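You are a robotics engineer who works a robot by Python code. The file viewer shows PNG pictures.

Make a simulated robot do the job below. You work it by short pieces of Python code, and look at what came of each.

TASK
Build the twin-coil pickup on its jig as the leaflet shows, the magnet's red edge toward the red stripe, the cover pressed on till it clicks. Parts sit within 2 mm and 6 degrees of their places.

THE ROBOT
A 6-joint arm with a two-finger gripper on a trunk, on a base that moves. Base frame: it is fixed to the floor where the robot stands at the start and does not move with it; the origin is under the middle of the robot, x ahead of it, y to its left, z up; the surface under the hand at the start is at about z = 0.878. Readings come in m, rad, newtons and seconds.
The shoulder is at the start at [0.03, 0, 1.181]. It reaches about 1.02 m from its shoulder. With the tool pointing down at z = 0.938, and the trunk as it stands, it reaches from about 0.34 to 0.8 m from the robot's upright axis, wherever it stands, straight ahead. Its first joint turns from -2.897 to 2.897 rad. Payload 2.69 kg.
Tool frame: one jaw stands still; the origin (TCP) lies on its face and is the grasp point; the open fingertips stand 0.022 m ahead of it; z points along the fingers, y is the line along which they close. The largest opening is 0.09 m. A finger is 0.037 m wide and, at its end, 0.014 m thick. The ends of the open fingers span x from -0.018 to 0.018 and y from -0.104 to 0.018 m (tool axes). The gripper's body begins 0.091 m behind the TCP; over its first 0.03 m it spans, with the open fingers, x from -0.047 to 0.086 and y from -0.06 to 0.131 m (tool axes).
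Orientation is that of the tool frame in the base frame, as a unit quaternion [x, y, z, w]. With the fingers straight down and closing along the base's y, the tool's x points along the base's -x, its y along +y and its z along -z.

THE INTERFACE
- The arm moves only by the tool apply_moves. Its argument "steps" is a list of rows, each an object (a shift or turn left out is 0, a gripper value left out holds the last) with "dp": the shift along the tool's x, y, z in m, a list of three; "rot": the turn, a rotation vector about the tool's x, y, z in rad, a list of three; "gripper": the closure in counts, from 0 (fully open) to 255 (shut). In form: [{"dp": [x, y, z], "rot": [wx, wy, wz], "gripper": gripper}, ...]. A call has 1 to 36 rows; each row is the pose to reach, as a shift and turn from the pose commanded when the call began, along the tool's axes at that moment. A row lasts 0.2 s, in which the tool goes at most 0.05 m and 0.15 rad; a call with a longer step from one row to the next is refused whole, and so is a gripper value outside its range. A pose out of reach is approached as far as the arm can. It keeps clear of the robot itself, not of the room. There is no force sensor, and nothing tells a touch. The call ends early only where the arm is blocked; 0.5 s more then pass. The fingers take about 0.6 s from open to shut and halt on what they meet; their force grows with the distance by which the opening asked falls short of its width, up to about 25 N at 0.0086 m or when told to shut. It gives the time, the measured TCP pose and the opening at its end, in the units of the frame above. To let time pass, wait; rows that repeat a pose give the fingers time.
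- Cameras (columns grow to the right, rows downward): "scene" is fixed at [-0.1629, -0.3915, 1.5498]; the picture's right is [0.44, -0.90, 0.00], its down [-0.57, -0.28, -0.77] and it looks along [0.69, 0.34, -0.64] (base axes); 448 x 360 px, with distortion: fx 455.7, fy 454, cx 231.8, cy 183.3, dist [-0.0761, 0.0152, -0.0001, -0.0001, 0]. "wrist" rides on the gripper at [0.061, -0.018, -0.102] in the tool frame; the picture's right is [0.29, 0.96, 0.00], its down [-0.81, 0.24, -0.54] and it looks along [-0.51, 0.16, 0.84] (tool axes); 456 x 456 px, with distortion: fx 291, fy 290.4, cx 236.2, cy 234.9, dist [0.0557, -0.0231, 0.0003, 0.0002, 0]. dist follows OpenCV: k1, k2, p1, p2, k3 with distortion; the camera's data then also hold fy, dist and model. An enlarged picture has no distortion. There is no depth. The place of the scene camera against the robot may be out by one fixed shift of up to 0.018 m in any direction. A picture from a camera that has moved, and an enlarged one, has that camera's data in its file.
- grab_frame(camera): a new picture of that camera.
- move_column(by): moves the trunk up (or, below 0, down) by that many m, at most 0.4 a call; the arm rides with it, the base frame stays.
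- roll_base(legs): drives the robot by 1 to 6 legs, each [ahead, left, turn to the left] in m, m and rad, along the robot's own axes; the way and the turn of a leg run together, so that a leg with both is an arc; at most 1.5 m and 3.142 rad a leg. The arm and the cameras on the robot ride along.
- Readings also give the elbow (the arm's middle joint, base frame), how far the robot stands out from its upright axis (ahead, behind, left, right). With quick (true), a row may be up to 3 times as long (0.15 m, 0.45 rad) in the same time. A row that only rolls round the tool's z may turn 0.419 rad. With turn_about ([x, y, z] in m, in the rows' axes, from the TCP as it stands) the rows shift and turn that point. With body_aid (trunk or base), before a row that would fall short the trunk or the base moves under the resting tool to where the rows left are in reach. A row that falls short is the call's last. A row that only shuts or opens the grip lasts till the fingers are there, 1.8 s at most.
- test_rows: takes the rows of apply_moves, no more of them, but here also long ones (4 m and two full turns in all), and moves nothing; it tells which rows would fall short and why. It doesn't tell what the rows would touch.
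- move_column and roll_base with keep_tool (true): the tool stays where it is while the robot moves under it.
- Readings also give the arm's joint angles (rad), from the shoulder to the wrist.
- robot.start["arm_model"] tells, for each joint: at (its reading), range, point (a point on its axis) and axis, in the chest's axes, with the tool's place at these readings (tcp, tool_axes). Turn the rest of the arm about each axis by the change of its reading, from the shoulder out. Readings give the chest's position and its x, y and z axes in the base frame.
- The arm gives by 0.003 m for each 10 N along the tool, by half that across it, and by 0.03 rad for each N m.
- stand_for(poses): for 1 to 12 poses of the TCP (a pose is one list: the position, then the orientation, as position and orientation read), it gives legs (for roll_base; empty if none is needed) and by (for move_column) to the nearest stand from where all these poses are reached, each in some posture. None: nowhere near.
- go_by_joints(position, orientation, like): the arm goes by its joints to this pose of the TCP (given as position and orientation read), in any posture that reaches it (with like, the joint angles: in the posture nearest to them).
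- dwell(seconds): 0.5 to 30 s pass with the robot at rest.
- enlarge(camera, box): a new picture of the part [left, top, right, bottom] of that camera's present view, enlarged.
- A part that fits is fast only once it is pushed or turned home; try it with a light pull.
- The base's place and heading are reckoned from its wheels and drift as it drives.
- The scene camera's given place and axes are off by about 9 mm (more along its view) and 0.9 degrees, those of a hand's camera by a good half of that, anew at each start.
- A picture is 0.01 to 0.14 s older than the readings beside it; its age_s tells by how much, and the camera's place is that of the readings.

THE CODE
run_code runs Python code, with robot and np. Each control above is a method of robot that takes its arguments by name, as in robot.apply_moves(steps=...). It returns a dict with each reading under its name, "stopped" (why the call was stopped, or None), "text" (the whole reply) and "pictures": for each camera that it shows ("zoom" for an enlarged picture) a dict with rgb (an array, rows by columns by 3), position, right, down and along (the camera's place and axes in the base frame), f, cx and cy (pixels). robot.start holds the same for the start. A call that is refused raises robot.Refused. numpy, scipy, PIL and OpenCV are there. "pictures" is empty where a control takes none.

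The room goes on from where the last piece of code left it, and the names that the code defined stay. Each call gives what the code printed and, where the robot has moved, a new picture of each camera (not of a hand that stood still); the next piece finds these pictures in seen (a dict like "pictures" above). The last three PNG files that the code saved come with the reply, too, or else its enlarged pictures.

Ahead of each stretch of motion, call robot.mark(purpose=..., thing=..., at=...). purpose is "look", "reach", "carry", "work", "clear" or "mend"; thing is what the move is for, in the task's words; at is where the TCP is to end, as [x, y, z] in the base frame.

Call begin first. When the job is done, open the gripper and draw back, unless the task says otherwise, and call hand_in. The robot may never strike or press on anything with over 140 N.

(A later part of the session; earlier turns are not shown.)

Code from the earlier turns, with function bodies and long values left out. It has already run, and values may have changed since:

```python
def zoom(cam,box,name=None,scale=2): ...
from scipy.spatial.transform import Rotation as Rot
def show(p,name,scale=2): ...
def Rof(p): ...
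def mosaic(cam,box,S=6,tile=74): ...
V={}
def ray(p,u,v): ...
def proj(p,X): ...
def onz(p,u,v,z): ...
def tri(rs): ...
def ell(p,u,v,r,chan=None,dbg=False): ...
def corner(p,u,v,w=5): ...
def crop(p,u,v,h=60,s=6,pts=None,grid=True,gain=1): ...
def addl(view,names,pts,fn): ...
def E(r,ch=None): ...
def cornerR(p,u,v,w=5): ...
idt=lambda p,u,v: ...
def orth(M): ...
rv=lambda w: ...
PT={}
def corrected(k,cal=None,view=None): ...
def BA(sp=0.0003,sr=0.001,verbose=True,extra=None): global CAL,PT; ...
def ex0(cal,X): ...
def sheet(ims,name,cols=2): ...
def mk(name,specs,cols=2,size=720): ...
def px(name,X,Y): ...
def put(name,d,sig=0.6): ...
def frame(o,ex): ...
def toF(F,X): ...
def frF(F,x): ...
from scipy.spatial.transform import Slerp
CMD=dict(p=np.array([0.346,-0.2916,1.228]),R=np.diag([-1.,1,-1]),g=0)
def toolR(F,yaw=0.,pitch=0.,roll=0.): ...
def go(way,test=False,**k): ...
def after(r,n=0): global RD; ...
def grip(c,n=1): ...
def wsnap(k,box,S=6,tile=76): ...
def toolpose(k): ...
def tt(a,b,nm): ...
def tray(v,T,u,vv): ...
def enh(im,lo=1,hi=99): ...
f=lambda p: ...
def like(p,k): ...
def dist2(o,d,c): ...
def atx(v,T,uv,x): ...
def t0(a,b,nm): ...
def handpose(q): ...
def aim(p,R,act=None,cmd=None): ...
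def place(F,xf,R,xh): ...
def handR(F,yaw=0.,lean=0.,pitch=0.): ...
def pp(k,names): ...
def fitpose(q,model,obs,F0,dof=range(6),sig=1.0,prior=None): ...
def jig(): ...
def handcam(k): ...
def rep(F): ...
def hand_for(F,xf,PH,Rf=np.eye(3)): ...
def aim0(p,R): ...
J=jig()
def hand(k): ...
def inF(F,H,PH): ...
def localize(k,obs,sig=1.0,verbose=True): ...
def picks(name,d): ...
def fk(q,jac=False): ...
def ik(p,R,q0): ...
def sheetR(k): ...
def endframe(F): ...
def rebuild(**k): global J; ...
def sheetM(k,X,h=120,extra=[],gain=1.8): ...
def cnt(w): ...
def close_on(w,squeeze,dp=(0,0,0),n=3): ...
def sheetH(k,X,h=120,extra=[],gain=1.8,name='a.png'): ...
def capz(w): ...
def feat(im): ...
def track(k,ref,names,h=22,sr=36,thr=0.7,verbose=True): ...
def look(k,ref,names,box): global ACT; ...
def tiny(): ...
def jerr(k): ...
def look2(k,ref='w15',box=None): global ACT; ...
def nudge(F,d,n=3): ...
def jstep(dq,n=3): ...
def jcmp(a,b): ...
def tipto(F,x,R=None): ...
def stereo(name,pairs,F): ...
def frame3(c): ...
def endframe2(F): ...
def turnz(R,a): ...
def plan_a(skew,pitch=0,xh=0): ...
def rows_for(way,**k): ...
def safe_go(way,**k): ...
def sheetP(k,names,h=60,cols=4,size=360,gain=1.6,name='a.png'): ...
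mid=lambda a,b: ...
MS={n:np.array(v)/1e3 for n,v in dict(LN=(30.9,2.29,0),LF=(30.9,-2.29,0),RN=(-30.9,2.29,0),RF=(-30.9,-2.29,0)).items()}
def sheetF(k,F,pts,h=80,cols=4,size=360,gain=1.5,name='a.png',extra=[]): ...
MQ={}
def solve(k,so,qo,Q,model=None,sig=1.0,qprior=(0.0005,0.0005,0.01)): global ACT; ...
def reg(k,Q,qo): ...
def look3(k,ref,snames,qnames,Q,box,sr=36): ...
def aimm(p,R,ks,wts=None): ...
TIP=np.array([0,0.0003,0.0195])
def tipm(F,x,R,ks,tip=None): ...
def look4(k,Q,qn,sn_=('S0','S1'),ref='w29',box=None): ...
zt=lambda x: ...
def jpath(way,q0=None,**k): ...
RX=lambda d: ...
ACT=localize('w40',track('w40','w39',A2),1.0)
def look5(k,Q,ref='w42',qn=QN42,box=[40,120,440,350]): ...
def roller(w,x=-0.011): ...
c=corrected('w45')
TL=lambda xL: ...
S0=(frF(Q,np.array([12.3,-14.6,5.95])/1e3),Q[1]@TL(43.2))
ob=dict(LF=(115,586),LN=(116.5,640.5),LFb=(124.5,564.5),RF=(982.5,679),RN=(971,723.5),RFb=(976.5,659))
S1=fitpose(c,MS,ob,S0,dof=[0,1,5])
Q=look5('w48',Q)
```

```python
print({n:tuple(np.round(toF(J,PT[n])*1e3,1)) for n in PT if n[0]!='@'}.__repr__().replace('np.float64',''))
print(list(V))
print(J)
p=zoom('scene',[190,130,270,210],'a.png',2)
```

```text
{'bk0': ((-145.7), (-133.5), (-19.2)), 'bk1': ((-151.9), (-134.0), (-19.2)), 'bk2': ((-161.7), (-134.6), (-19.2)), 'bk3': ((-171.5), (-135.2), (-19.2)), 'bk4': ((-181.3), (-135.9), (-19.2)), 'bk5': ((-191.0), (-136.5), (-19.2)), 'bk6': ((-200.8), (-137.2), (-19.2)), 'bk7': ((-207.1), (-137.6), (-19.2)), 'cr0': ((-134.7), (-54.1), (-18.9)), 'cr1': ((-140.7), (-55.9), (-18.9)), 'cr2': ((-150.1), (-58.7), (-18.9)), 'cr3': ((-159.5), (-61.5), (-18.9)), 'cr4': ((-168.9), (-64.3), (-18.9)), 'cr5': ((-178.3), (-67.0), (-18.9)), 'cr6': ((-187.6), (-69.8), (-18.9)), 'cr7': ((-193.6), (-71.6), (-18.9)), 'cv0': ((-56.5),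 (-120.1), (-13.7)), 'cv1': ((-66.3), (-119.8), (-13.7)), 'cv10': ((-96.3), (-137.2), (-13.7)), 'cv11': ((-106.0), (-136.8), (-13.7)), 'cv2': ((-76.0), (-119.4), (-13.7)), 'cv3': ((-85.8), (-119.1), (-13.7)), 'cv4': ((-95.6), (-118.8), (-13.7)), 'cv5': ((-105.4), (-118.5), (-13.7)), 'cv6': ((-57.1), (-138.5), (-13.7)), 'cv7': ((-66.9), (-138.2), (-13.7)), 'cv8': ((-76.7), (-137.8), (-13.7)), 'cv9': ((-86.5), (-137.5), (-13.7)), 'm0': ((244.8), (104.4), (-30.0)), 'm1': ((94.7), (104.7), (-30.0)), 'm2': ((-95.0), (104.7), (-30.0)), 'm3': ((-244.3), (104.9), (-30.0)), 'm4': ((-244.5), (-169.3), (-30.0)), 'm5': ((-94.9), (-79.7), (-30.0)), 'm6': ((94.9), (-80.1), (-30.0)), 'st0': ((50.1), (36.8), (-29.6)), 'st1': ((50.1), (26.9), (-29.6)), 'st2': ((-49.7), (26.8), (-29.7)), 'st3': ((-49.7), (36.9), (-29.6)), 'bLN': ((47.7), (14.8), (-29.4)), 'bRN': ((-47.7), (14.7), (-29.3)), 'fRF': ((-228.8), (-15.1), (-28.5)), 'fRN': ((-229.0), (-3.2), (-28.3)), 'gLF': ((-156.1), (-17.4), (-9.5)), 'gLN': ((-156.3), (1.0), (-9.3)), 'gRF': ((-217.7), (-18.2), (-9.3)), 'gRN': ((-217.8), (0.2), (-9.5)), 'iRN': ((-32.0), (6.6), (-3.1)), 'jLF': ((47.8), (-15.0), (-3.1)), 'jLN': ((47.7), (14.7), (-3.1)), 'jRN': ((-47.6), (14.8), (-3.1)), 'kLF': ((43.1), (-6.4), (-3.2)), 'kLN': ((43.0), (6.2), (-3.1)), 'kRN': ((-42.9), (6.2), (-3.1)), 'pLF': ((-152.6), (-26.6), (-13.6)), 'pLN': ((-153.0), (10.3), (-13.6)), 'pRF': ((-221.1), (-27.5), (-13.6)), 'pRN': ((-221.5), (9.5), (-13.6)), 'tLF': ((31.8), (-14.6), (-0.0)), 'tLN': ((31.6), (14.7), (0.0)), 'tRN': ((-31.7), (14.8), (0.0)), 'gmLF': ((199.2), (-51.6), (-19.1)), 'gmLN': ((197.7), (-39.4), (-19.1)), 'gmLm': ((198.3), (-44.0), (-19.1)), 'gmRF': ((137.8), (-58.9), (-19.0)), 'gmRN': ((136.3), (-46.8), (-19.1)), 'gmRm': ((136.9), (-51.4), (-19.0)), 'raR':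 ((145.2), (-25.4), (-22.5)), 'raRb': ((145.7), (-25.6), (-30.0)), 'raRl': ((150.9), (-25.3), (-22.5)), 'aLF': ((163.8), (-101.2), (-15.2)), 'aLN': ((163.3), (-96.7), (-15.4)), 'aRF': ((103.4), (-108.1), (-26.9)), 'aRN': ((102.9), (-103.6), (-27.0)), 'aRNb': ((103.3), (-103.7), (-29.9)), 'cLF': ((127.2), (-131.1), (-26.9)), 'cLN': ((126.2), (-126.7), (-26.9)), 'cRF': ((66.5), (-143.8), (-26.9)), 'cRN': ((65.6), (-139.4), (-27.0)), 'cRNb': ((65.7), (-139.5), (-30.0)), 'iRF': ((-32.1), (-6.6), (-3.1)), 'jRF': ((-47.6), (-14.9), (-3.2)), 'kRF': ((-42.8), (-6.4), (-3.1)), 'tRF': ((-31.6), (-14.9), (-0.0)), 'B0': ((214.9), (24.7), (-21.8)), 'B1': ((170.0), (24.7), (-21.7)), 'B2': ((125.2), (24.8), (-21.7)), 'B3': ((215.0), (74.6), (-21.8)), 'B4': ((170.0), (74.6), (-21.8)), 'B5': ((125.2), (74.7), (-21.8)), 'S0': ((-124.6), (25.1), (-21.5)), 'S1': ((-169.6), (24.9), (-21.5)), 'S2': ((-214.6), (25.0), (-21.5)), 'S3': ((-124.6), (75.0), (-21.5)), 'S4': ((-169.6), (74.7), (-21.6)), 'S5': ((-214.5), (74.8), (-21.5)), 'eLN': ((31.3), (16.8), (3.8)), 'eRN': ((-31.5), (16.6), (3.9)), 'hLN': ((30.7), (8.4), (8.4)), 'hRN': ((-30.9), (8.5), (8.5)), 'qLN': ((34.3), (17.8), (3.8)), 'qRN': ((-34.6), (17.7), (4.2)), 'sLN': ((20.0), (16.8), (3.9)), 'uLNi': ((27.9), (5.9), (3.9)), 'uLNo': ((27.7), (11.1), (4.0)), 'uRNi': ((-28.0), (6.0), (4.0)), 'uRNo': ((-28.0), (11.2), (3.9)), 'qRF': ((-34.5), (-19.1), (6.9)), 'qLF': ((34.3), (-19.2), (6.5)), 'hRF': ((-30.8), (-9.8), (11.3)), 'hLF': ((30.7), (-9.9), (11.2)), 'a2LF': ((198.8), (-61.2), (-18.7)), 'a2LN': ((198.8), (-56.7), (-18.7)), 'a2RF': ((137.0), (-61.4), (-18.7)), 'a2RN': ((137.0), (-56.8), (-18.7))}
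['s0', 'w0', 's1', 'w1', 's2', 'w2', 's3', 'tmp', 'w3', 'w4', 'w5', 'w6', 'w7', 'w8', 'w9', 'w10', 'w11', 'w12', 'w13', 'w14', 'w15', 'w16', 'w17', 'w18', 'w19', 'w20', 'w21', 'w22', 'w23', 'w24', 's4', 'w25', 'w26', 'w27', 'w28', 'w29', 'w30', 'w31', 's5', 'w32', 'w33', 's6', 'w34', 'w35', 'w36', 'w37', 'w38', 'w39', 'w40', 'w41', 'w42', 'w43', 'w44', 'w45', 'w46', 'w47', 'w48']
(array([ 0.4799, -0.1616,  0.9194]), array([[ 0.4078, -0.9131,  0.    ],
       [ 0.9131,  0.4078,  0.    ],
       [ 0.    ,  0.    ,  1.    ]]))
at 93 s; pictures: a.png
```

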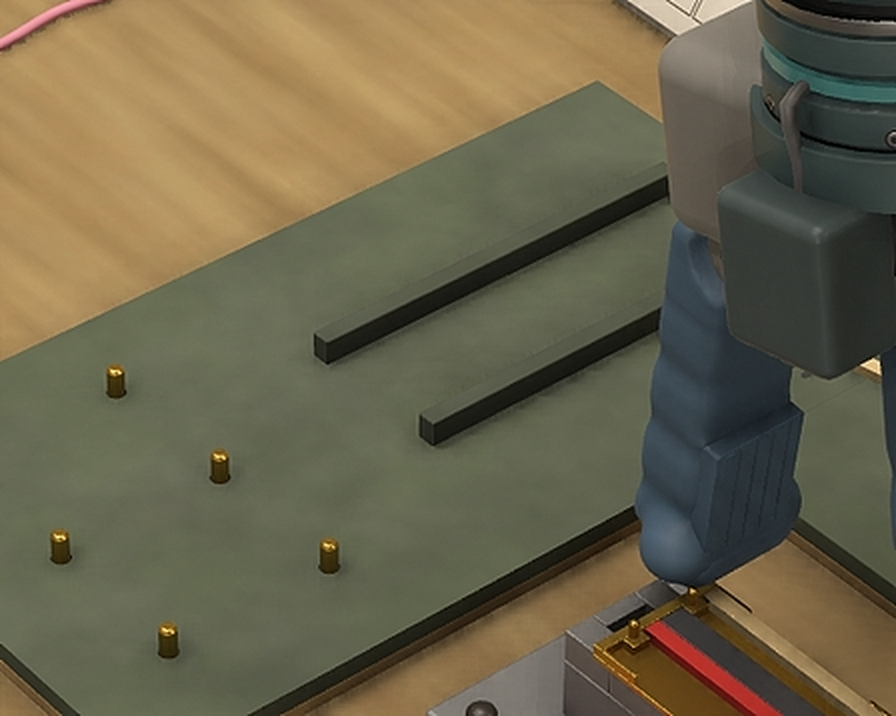

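```python
def Fj(x,y,psi,z=-30.): return frF(J,np.array([x,y,z])/1e3),J[1]@rv([0,0,np.radians(psi)])
C0=Fj(96.4,-135.2,11.8)
Rs=handR(C0,lean=12)
ph=place(C0,np.array([-4,-17,17])/1e3,Rs,roller(0.066,0))
print('tip',toF(C0,ph+Rs@TIP)*1e3)
up=CMD['p']+Q[1]@np.array([2,-1,14])/1e3
mid=(up+ph)/2; mid[2]=up[2]+0.002
Rm=Slerp([0,1],Rot.from_matrix([CMD['R'],Rs]))(0.55).as_matrix()
pc,Rc=aimm(ph,Rs,['w44','w45','w46'])
way=[(up,None,None,0.008),(mid,Rm,None),(pc,Rc,None,0.025)]
jpath(way); 
robot.mark(purpose='reach',thing='second spacer',at=[float(x) for x in pc])
safe_go(way)
wsnap('w49',[20,40,440,440])
show(V['w49'],'a.png',0.5)
```

```text
tip [-4.     57.6942 16.7021]
14 min [ 0.21  0.63  1.51 -0.36  0.6  -2.76] max [ 0.33  0.89  1.94 -0.    0.95 -1.58] end [ 0.21  0.89  1.51 -0.    0.95 -1.58] largest step [0.02 0.03 0.05 0.03 0.05 0.12]
rows 14 t 96.7 stopped None pos [0.5906, -0.1222, 0.925] pos-cmd mm [-0.3  0.9 -0.7] rot mrad [-0.2  2.1  2.2] width 0.066
at 97 s; pictures: scene, wrist, a.png
```

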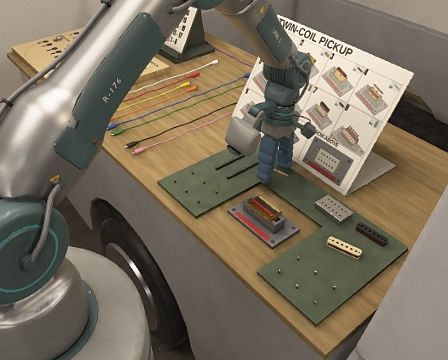

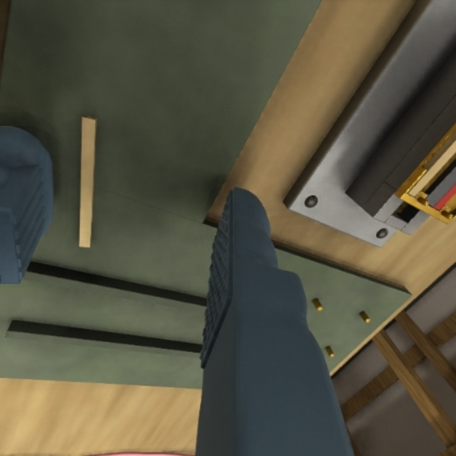

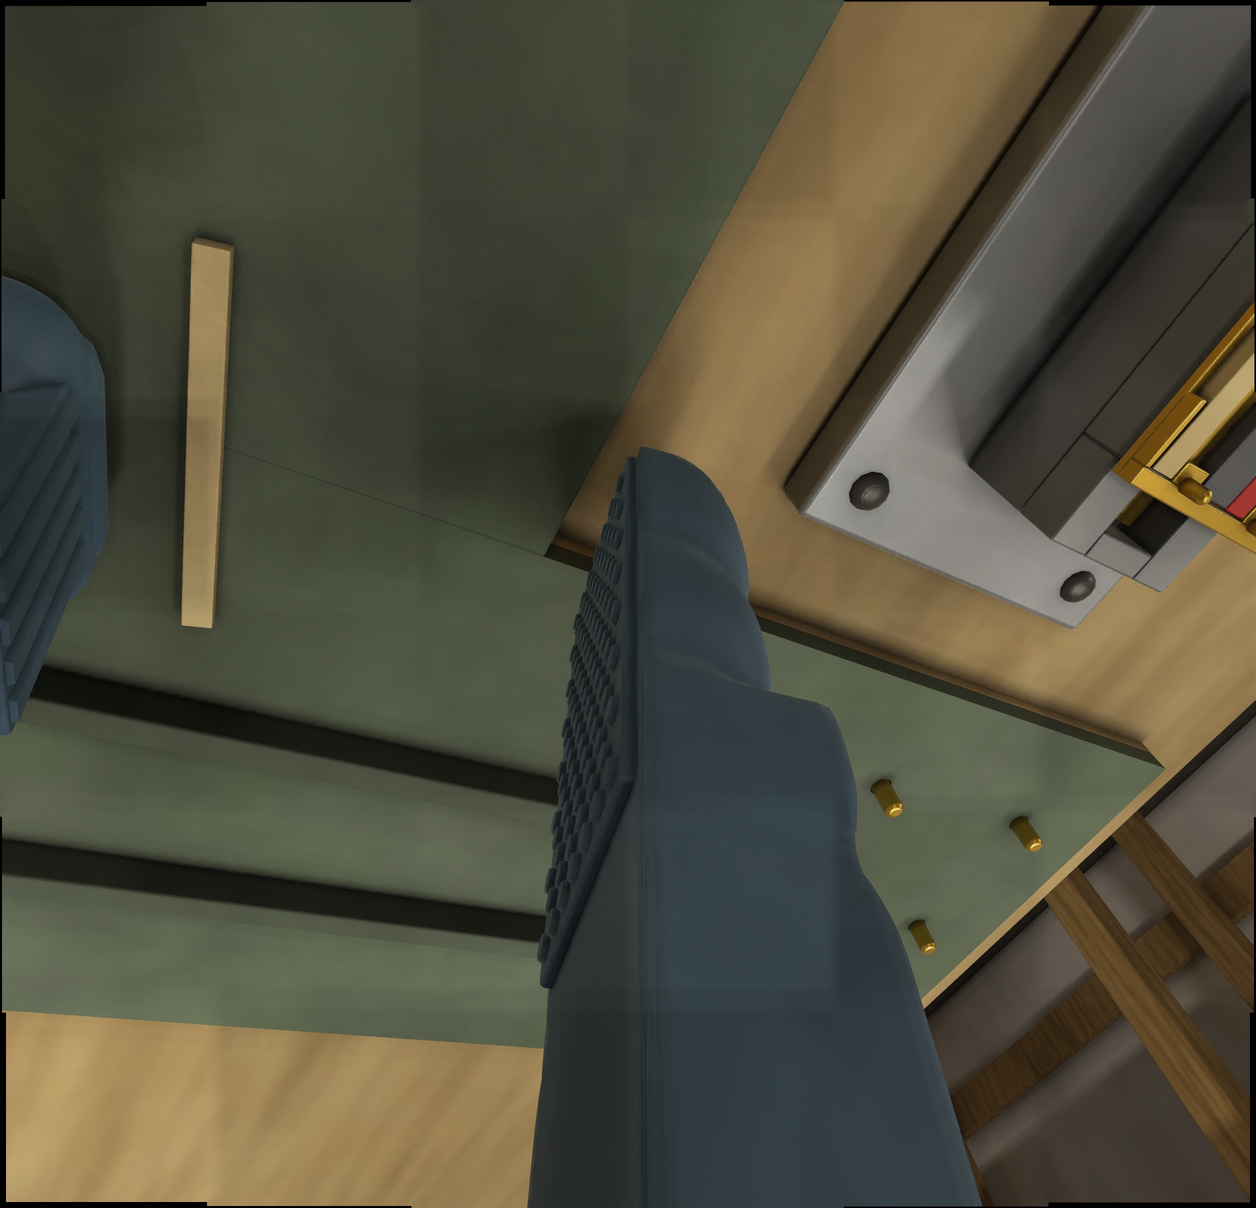

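```python
N49=['m6','m1','B2','B5','B4','jLF','cLF','cRF']
c=corrected('w49'); allp=proj(c,np.array([PT[n] for n in N49+['cLN','cRN','jLN']]))
mk('a.png',[('w49',*proj(c,PT[n]),60,allp,1.6) for n in N49],cols=4,size=400)
```

```text
at 97 s; pictures: a.png
```

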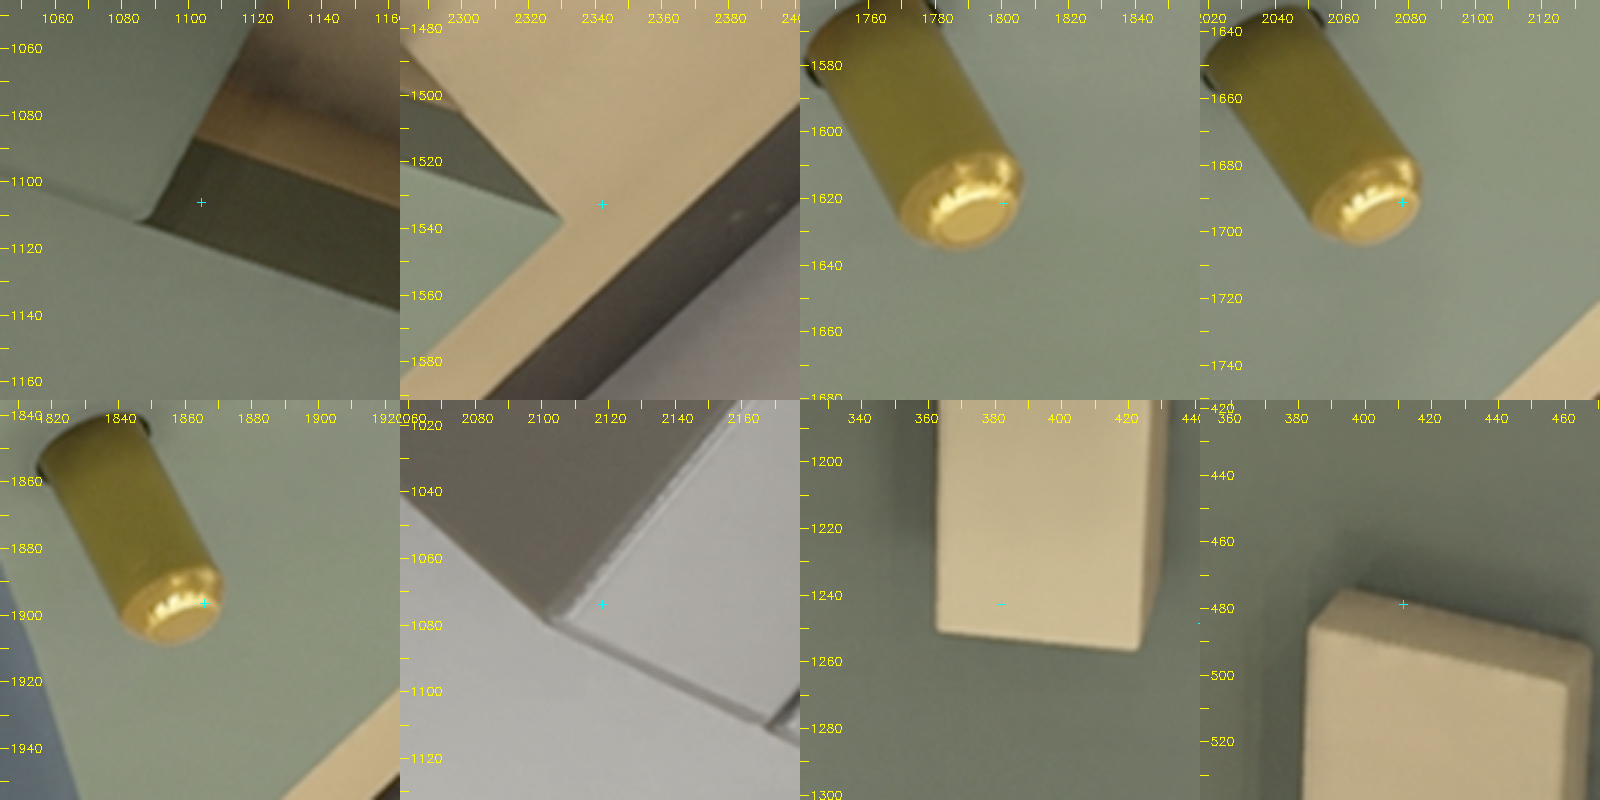

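```python
ob=picks('a.png',dict(m6=(143,222),m1=(565,220),B2=(968,213),B5=(1372,214),B4=(180,619),jLF=(552,622),cLF=(936,631),cLN=(1140,650),cRF=(1308,628),cRN=(1567,683)))
ACT=localize('w49',ob,sig={'m6':2,'m1':2})
print('roller',toF(C0,frF(ACT,roller(0.066,0)))*1e3, Rot.from_matrix(Rs.T@ACT[1]).as_rotvec(degrees=True))
def pushpose(L,psi,gap=0.,h=7.2):
    F=Fj(L[0]-30.9*np.cos(np.radians(psi)),L[1]-30.9*np.sin(np.radians(psi)),psi); R=handR(F,lean=12)
    return aim(place(F,np.array([-4,-(2.3+5.65+gap),h])/1e3,R,roller(0.066,0)),R)
L0=np.array([126.7,-128.9]); L1=np.array([112.5,-99.8])
way=[(*pushpose(L0,11.8,gap=4,h=7.6),None,0.005),(*pushpose(L0,11.8),None,0.003)]
for f_,psi in [(0.5,11.8),(0.85,9),(0.98,0),(1,-12),(1,-25)]:
    way.append((*pushpose(L0+(L1-L0)*f_,psi),None,0.005))
jpath(way); go(way,test=True); tiny()
```

```text
loc [-1.54 -0.32 -0.37  0.08  0.68 -1.38] res {'m6': 0.6, 'm1': 3.7, 'B2': 1.5, 'B5': 0.5, 'B4': 1.2, 'jLF': 0.4, 'cLF': 0.7, 'cLN': 1.2, 'cRF': 1.4, 'cRN': 1.1}
w49 hand-cmd mm [-1.34  2.73 -2.33] mrad [-1.6  5.  -1.2]
roller [ -2.9398 -16.7264  15.2791] [-0.0484  0.2558 -0.2004]
21 min [ 0.2   0.8   1.51 -0.    0.77 -1.58] max [ 0.23  0.89  1.74  0.18  0.94 -1.06] end [ 0.2   0.8   1.74  0.18  0.77 -1.06] largest step [0.   0.01 0.02 0.02 0.01 0.05]
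21 every row is in reach
at 97 s; pictures: scene, wrist, z.png
```

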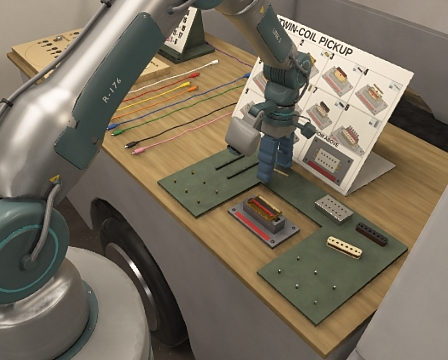

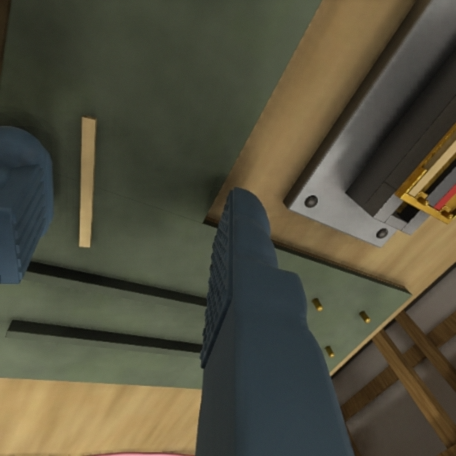

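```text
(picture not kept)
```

```python
way=[(*pushpose(L0,11.8,gap=4,h=7.4),None,0.005),(*pushpose(L0,11.8,h=6.9),None,0.003)]
for f_,psi in [(0.5,11.8),(0.85,9)]:
    way.append((*pushpose(L0+(L1-L0)*f_,psi,h=6.9),None,0.005))
robot.mark(purpose='work',thing='second spacer',at=[float(x) for x in way[-1][0]])
safe_go(way)
wsnap('w50',[20,40,440,440])
show(V['w50'],'a.png',0.5)
```

```text
rows 11 t 99.3 stopped None pos [0.5529, -0.1176, 0.918] pos-cmd mm [-0.9  2.   0.7] rot mrad [ -1.3 -14.4   2. ] width 0.066
at 101 s; pictures: scene, wrist, a.png
```

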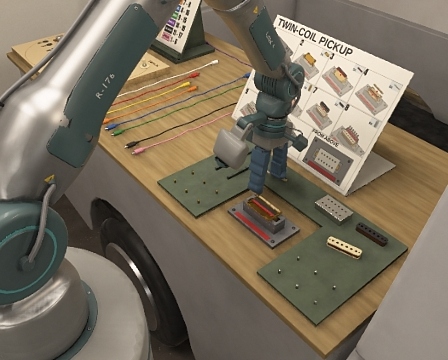

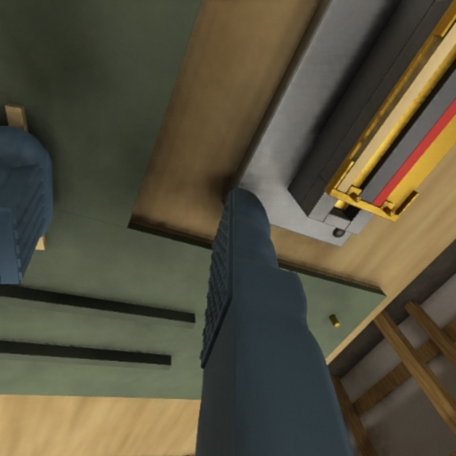

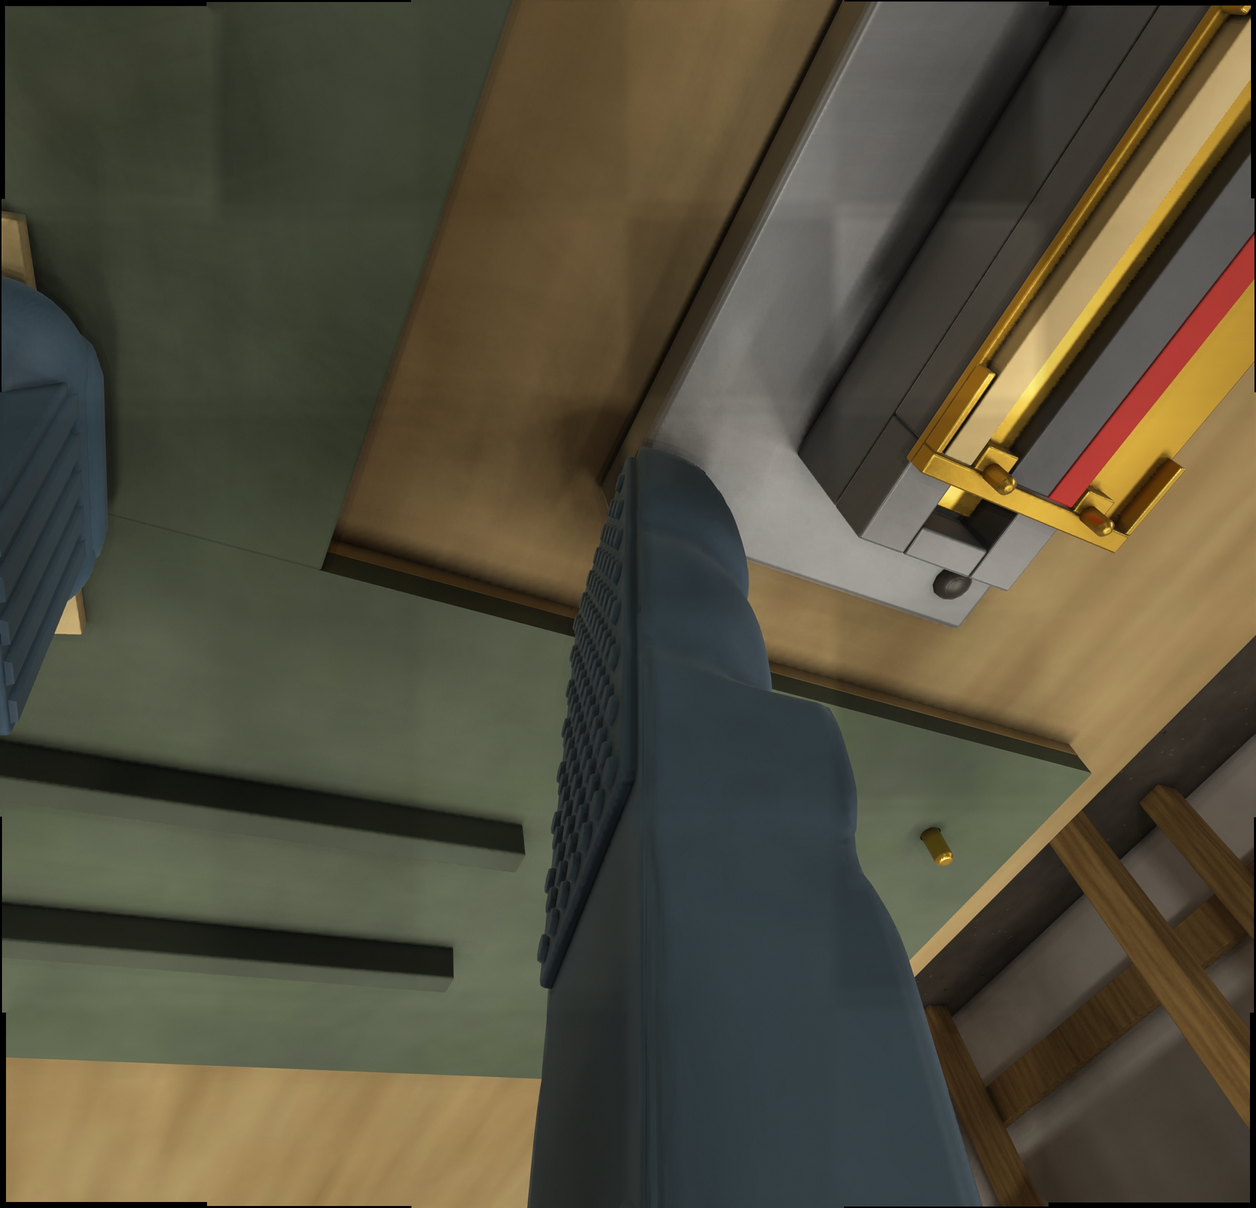

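```python
wsnap('w50',[0,40,440,440])
N50=['m6','m1','B5','jLF','raR']
c=corrected('w50'); allp=proj(c,np.array([PT[n] for n in N50]))
show(V['w50'],'b.png',0.3)
mk('a.png',[('w50',*proj(c,PT[n]),60,allp,1.6) for n in N50]+[('w50',110,450,100,None,1.6),('w50',250,1230,100,None,1.6)],cols=4,size=400)
```

```text
at 101 s; pictures: b.png, a.png
```

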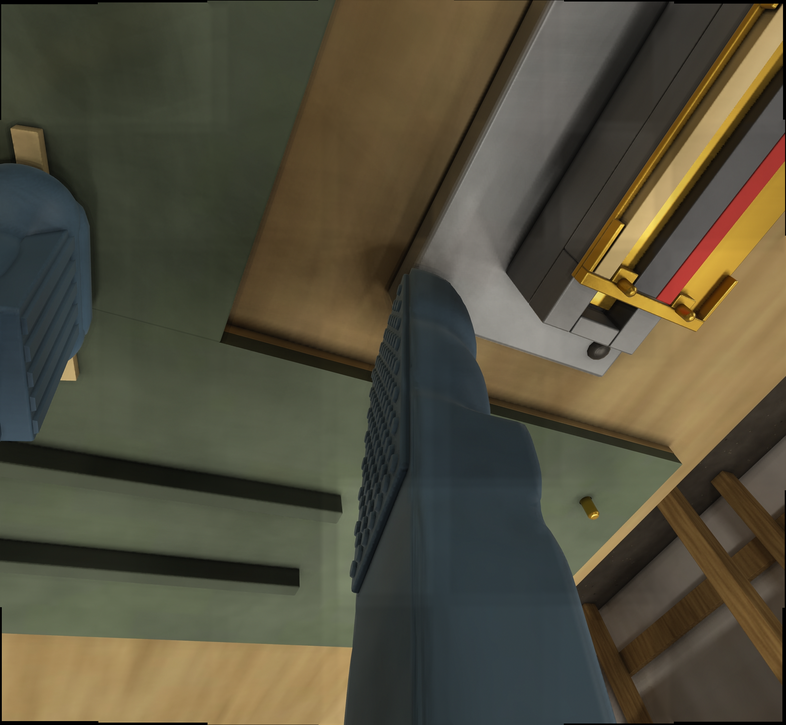

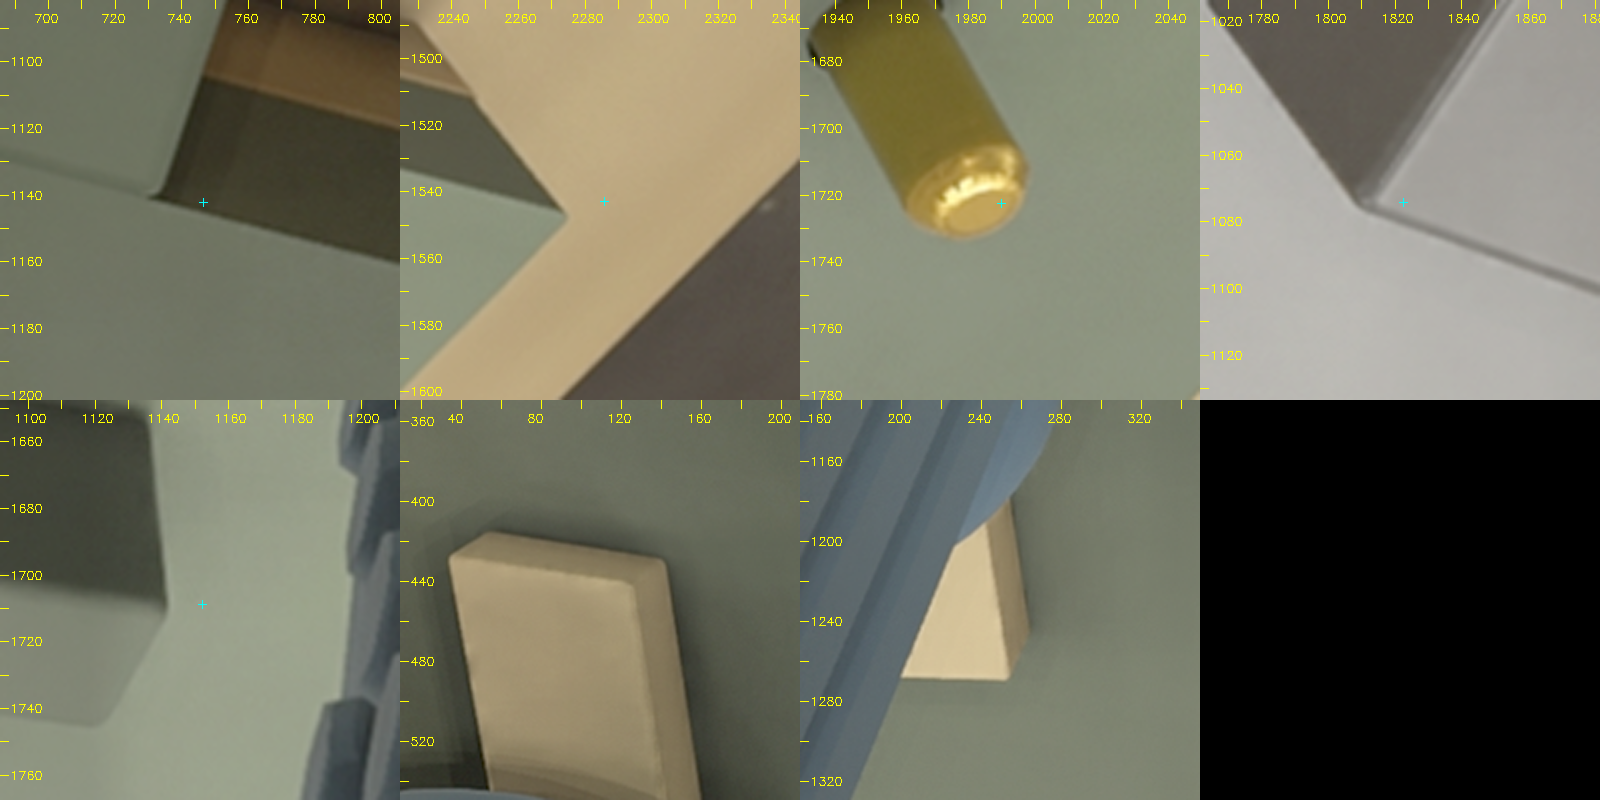

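```python
ob=picks('a.png',dict(m6=(154,198),m1=(569,217),B5=(973,207),jLF=(1362,207),raR=(167,608)))
ACT=localize('w50',ob,sig={'m6':2,'m1':2})
c=corrected('w50')
so=picks('a.png',dict(RF=(449,557),RN=(633,583),RNb=(666,562),RFb=(490,533),LN=(1007,680),LNb=(1030,634)))
S1=fitpose(c,MS,so,Fj(84,-118,20,-26.95),dof=[0,1,2,5])
for n in ('LF','LN','RF','RN'): print(n,np.round(toF(J,frF(S1,MS[n]))*1e3,2))
print('yaw',np.degrees(Rot.from_matrix(J[1].T@S1[1]).as_rotvec()))
for x in (-0.012,0,0.012): print('roller',np.round(toF(J,frF(ACT,roller(0.066,x)))*1e3,2),np.round(toF(S1,frF(ACT,roller(0.066,x)))*1e3,2))
print('tip',[np.round(toF(J,frF(ACT,np.array([x,0.0003,0.0195])))*1e3,1) for x in (-0.018,0.018)])
tiny()
```

```text
loc [-0.98  0.05 -0.05  0.42  0.06  1.54] res {'m6': 1.9, 'm1': 3.7, 'B5': 0.6, 'jLF': 0.2, 'raR': 0.3}
w50 hand-cmd mm [-1.82  3.05  0.42] mrad [  0.7 -10.7   2. ]
fit rms px 0.85 delta [   1.44   -2.66    0.01 -118.62]
LF [ 116.87 -115.18  -26.94]
LN [ 115.82 -110.72  -26.94]
RF [  56.7  -129.29  -26.94]
RN [  55.65 -124.83  -26.94]
yaw [ 0.      0.     13.2035]
roller [  93.73 -115.21  -19.24] [8.36 2.96 7.7 ]
roller [  81.88 -117.12  -19.31] [-3.61  3.8   7.63]
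roller [  70.03 -119.04  -19.39] [-15.58   4.65   7.56]
tip [array([ 87.7, -40.5, -20.6]), array([ 52.2, -46.3, -20.8])]
at 101 s; pictures: z.png
```

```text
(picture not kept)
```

```python
Lc=np.array([116.35,-112.95])
def facepose(psi,gap=0.,h=0.7,d=40.,lean=6):
    F=Fj(Lc[0]-d*np.cos(np.radians(psi)),Lc[1]-d*np.sin(np.radians(psi)),psi); R=handR(F,yaw=np.pi,lean=lean)
    return place(F,np.array([0,-(2.3+gap),h])/1e3,R,TIP),R
ph,Rs=facepose(13.2,gap=3,h=9)
pc,Rc=aimm(ph,Rs,['w49','w46'])
up=CMD['p']+np.array([0,0,0.016])
Rm=handR(Fj(0,0,-77),lean=6)
mid=frF(J,np.array([80,-85,22])/1e3)
way=[(up,None,None,0.008),(mid,Rm,cnt(0.014)),(pc,Rc,None,0.025)]
jpath(way); 
robot.mark(purpose='mend',thing='second spacer',at=[float(x) for x in pc])
safe_go(way)
wsnap('w51',[20,20,440,440])
show(V['w51'],'a.png',0.5)
```

```text
28 min [ 0.23  0.77  1.65  0.01  0.56 -1.55] max [0.26 0.83 1.7  0.17 0.88 1.51] end [0.24 0.83 1.65 0.01 0.56 1.51] largest step [0.01 0.01 0.01 0.02 0.02 0.15]
rows 28 t 106.7 stopped None pos [0.6275, -0.142, 0.9206] pos-cmd mm [0.3 1.6 1.6] rot mrad [ 4.   2.3 -6.3] width 0.0144
at 107 s; pictures: scene, wrist, a.png
```

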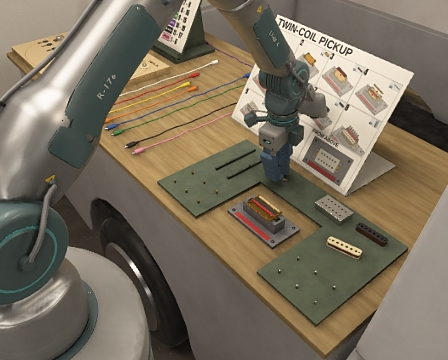

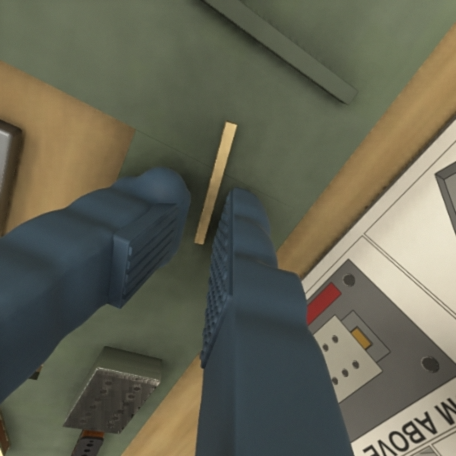

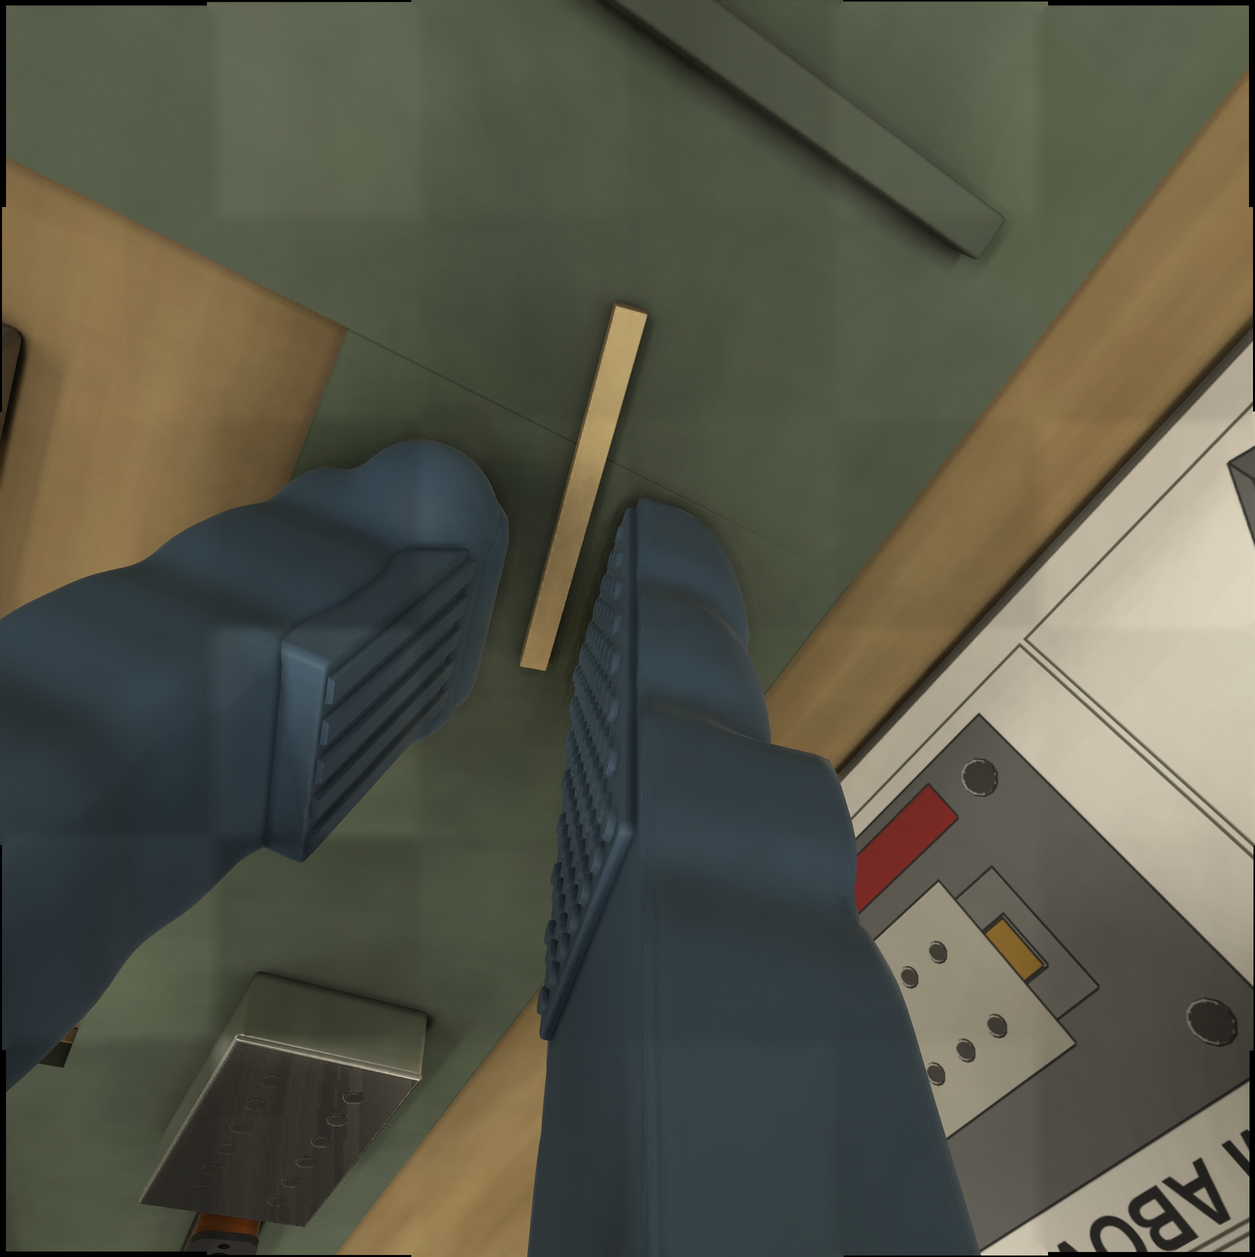

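```python
c=corrected('w51'); N51=['m6','cv6','cv11']
allp=proj(c,np.array([PT[n] for n in ['m6']+['cv%d'%i for i in range(12)]]+[frF(S1,MS[n]) for n in ('LF','LN','RF','RN')]))
mk('a.png',[('w51',*proj(c,PT['m6']),60,allp,1.8),('w51',*proj(c,PT['cv7']),100,allp,2.2),('w51',*proj(c,PT['cv4']),100,allp,2.2),('w51',1260,620,60,allp,1.4),('w51',1068,1330,60,allp,1.4),('w51',1980,470,80,None,2)],cols=3,size=480)
```

```text
at 107 s; pictures: a.png
```

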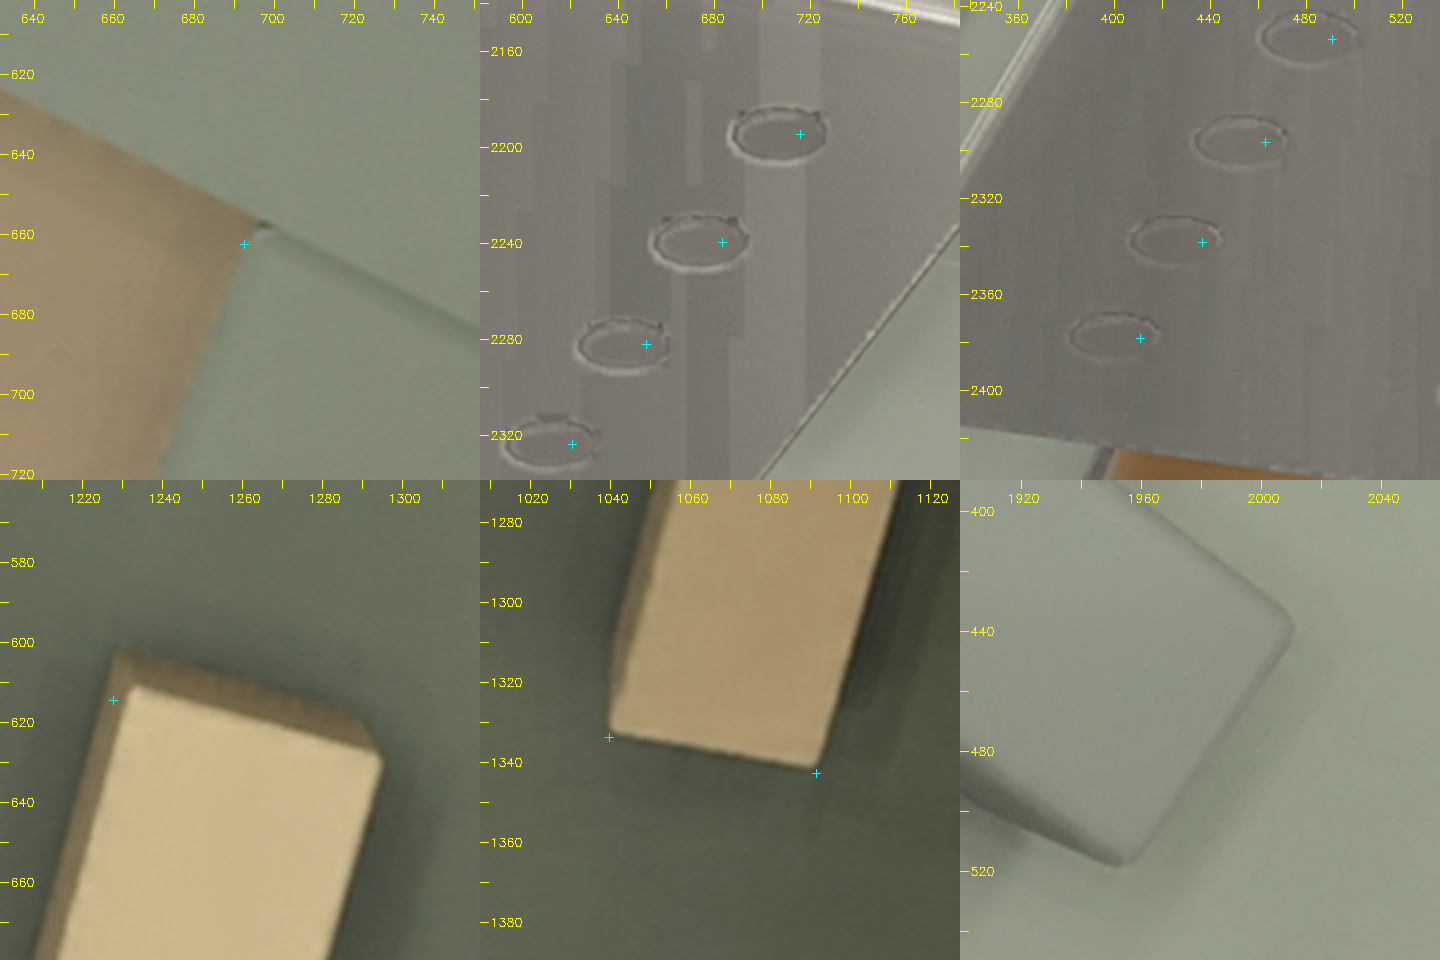

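```python
ob=picks('a.png',dict(m6=(258,223),cv6=(779,135),cv9=(549,443),cv2=(1309,38),cv5=(1114,336),c2LN=(132,685),c2LF=(384,756),c2RN=(609,731),c2RF=(818,769)))
for n in ('LN','LF','RN','RF'): PT['c2'+n]=frF(S1,MS[n])
ACT=localize('w51',ob,sig={'m6':2})
print('tip',[np.round(toF(S1,frF(ACT,np.array([x,0.0003,0.0195])))*1e3,2) for x in (-0.016,0.016)])
way=[(*aim(*facepose(13.2,gap=2,h=1.0)),None,0.004)]
for psi in (10,0,-10,-20,-30,-40,-50): way.append((*aim(*facepose(psi,h=0.6,d=38)),None,0.005))
jpath(way); go(way,test=True); tiny()
```

```text
loc [-0.02 -0.34 -0.32  0.2   0.76  6.1 ] res {'m6': 1.9, 'cv6': 0.7, 'cv9': 0.6, 'cv2': 0.3, 'cv5': 0.4, 'c2LN': 0.3, 'c2LF': 1.0, 'c2RN': 1.0, 'c2RF': 1.4}
w51 hand-cmd mm [-1.27  1.2  -0.76] mrad [ 3.   3.1 -3. ]
tip [array([-26.17,  -5.57,   6.45]), array([ 5.83, -5.56,  6.55])]
13 min [ 0.16  0.81  1.65 -0.19  0.52  1.51] max [0.24 0.84 1.73 0.01 0.56 2.86] end [ 0.16  0.81  1.73 -0.19  0.56  2.86] largest step [0.01 0.01 0.02 0.03 0.01 0.16]
13 every row is in reach
at 107 s; pictures: scene, wrist, z.png
```

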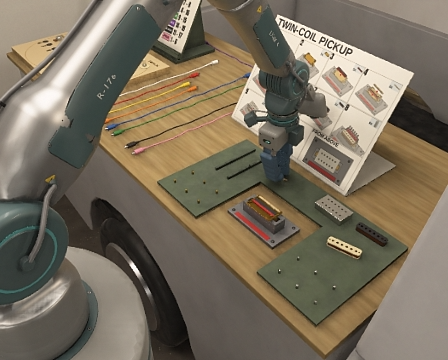

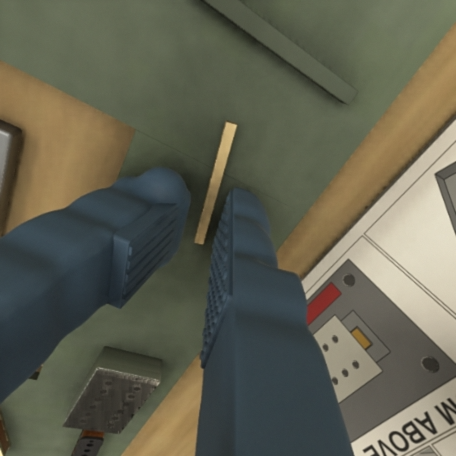

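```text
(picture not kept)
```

```python
robot.mark(purpose='work',thing='second spacer',at=[float(x) for x in way[-1][0]])
safe_go(way,w=0.09)
wsnap('w52',[20,20,440,440])
show(V['w52'],'a.png',0.5)
```

```text
rows 17 t 110.6 stopped None pos [0.5941, -0.1119, 0.9118] pos-cmd mm [-1.1  1.1  1.7] rot mrad [3.4 1.4 2. ] width 0.0144
at 111 s; pictures: scene, wrist, a.png
```

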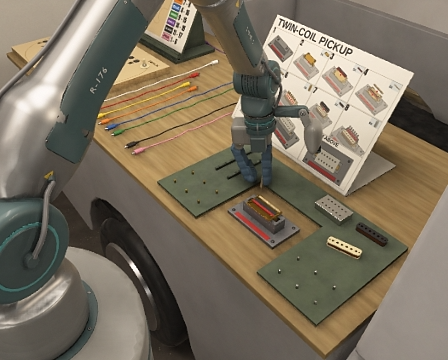

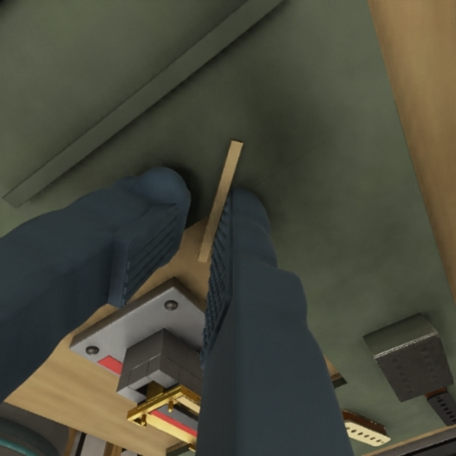

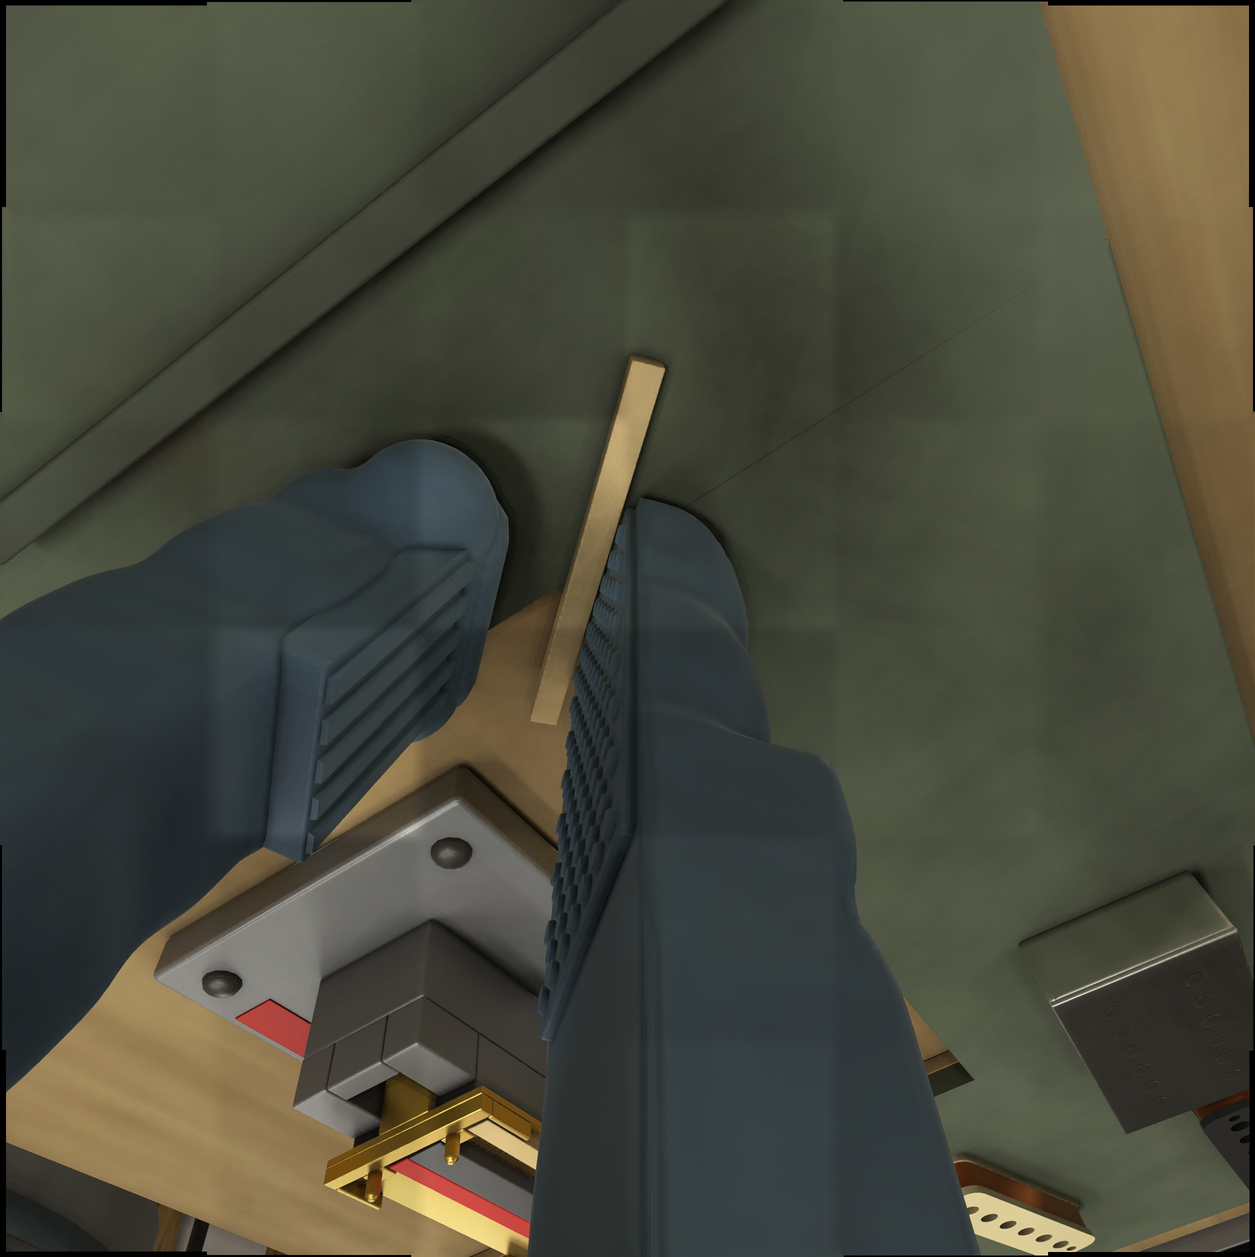

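```python
c=corrected('w52'); N52=['st0','st1','jLF','jLN','m5','cr0']
allp=proj(c,np.array([PT[n] for n in N52]))
mk('a.png',[('w52',*proj(c,PT[n]),50,allp,1.6) for n in N52]+[('w52',1296,725,60,None,1.4),('w52',1088,1435,60,None,1.4)],cols=4,size=400)
```

```text
at 111 s; pictures: a.png
```

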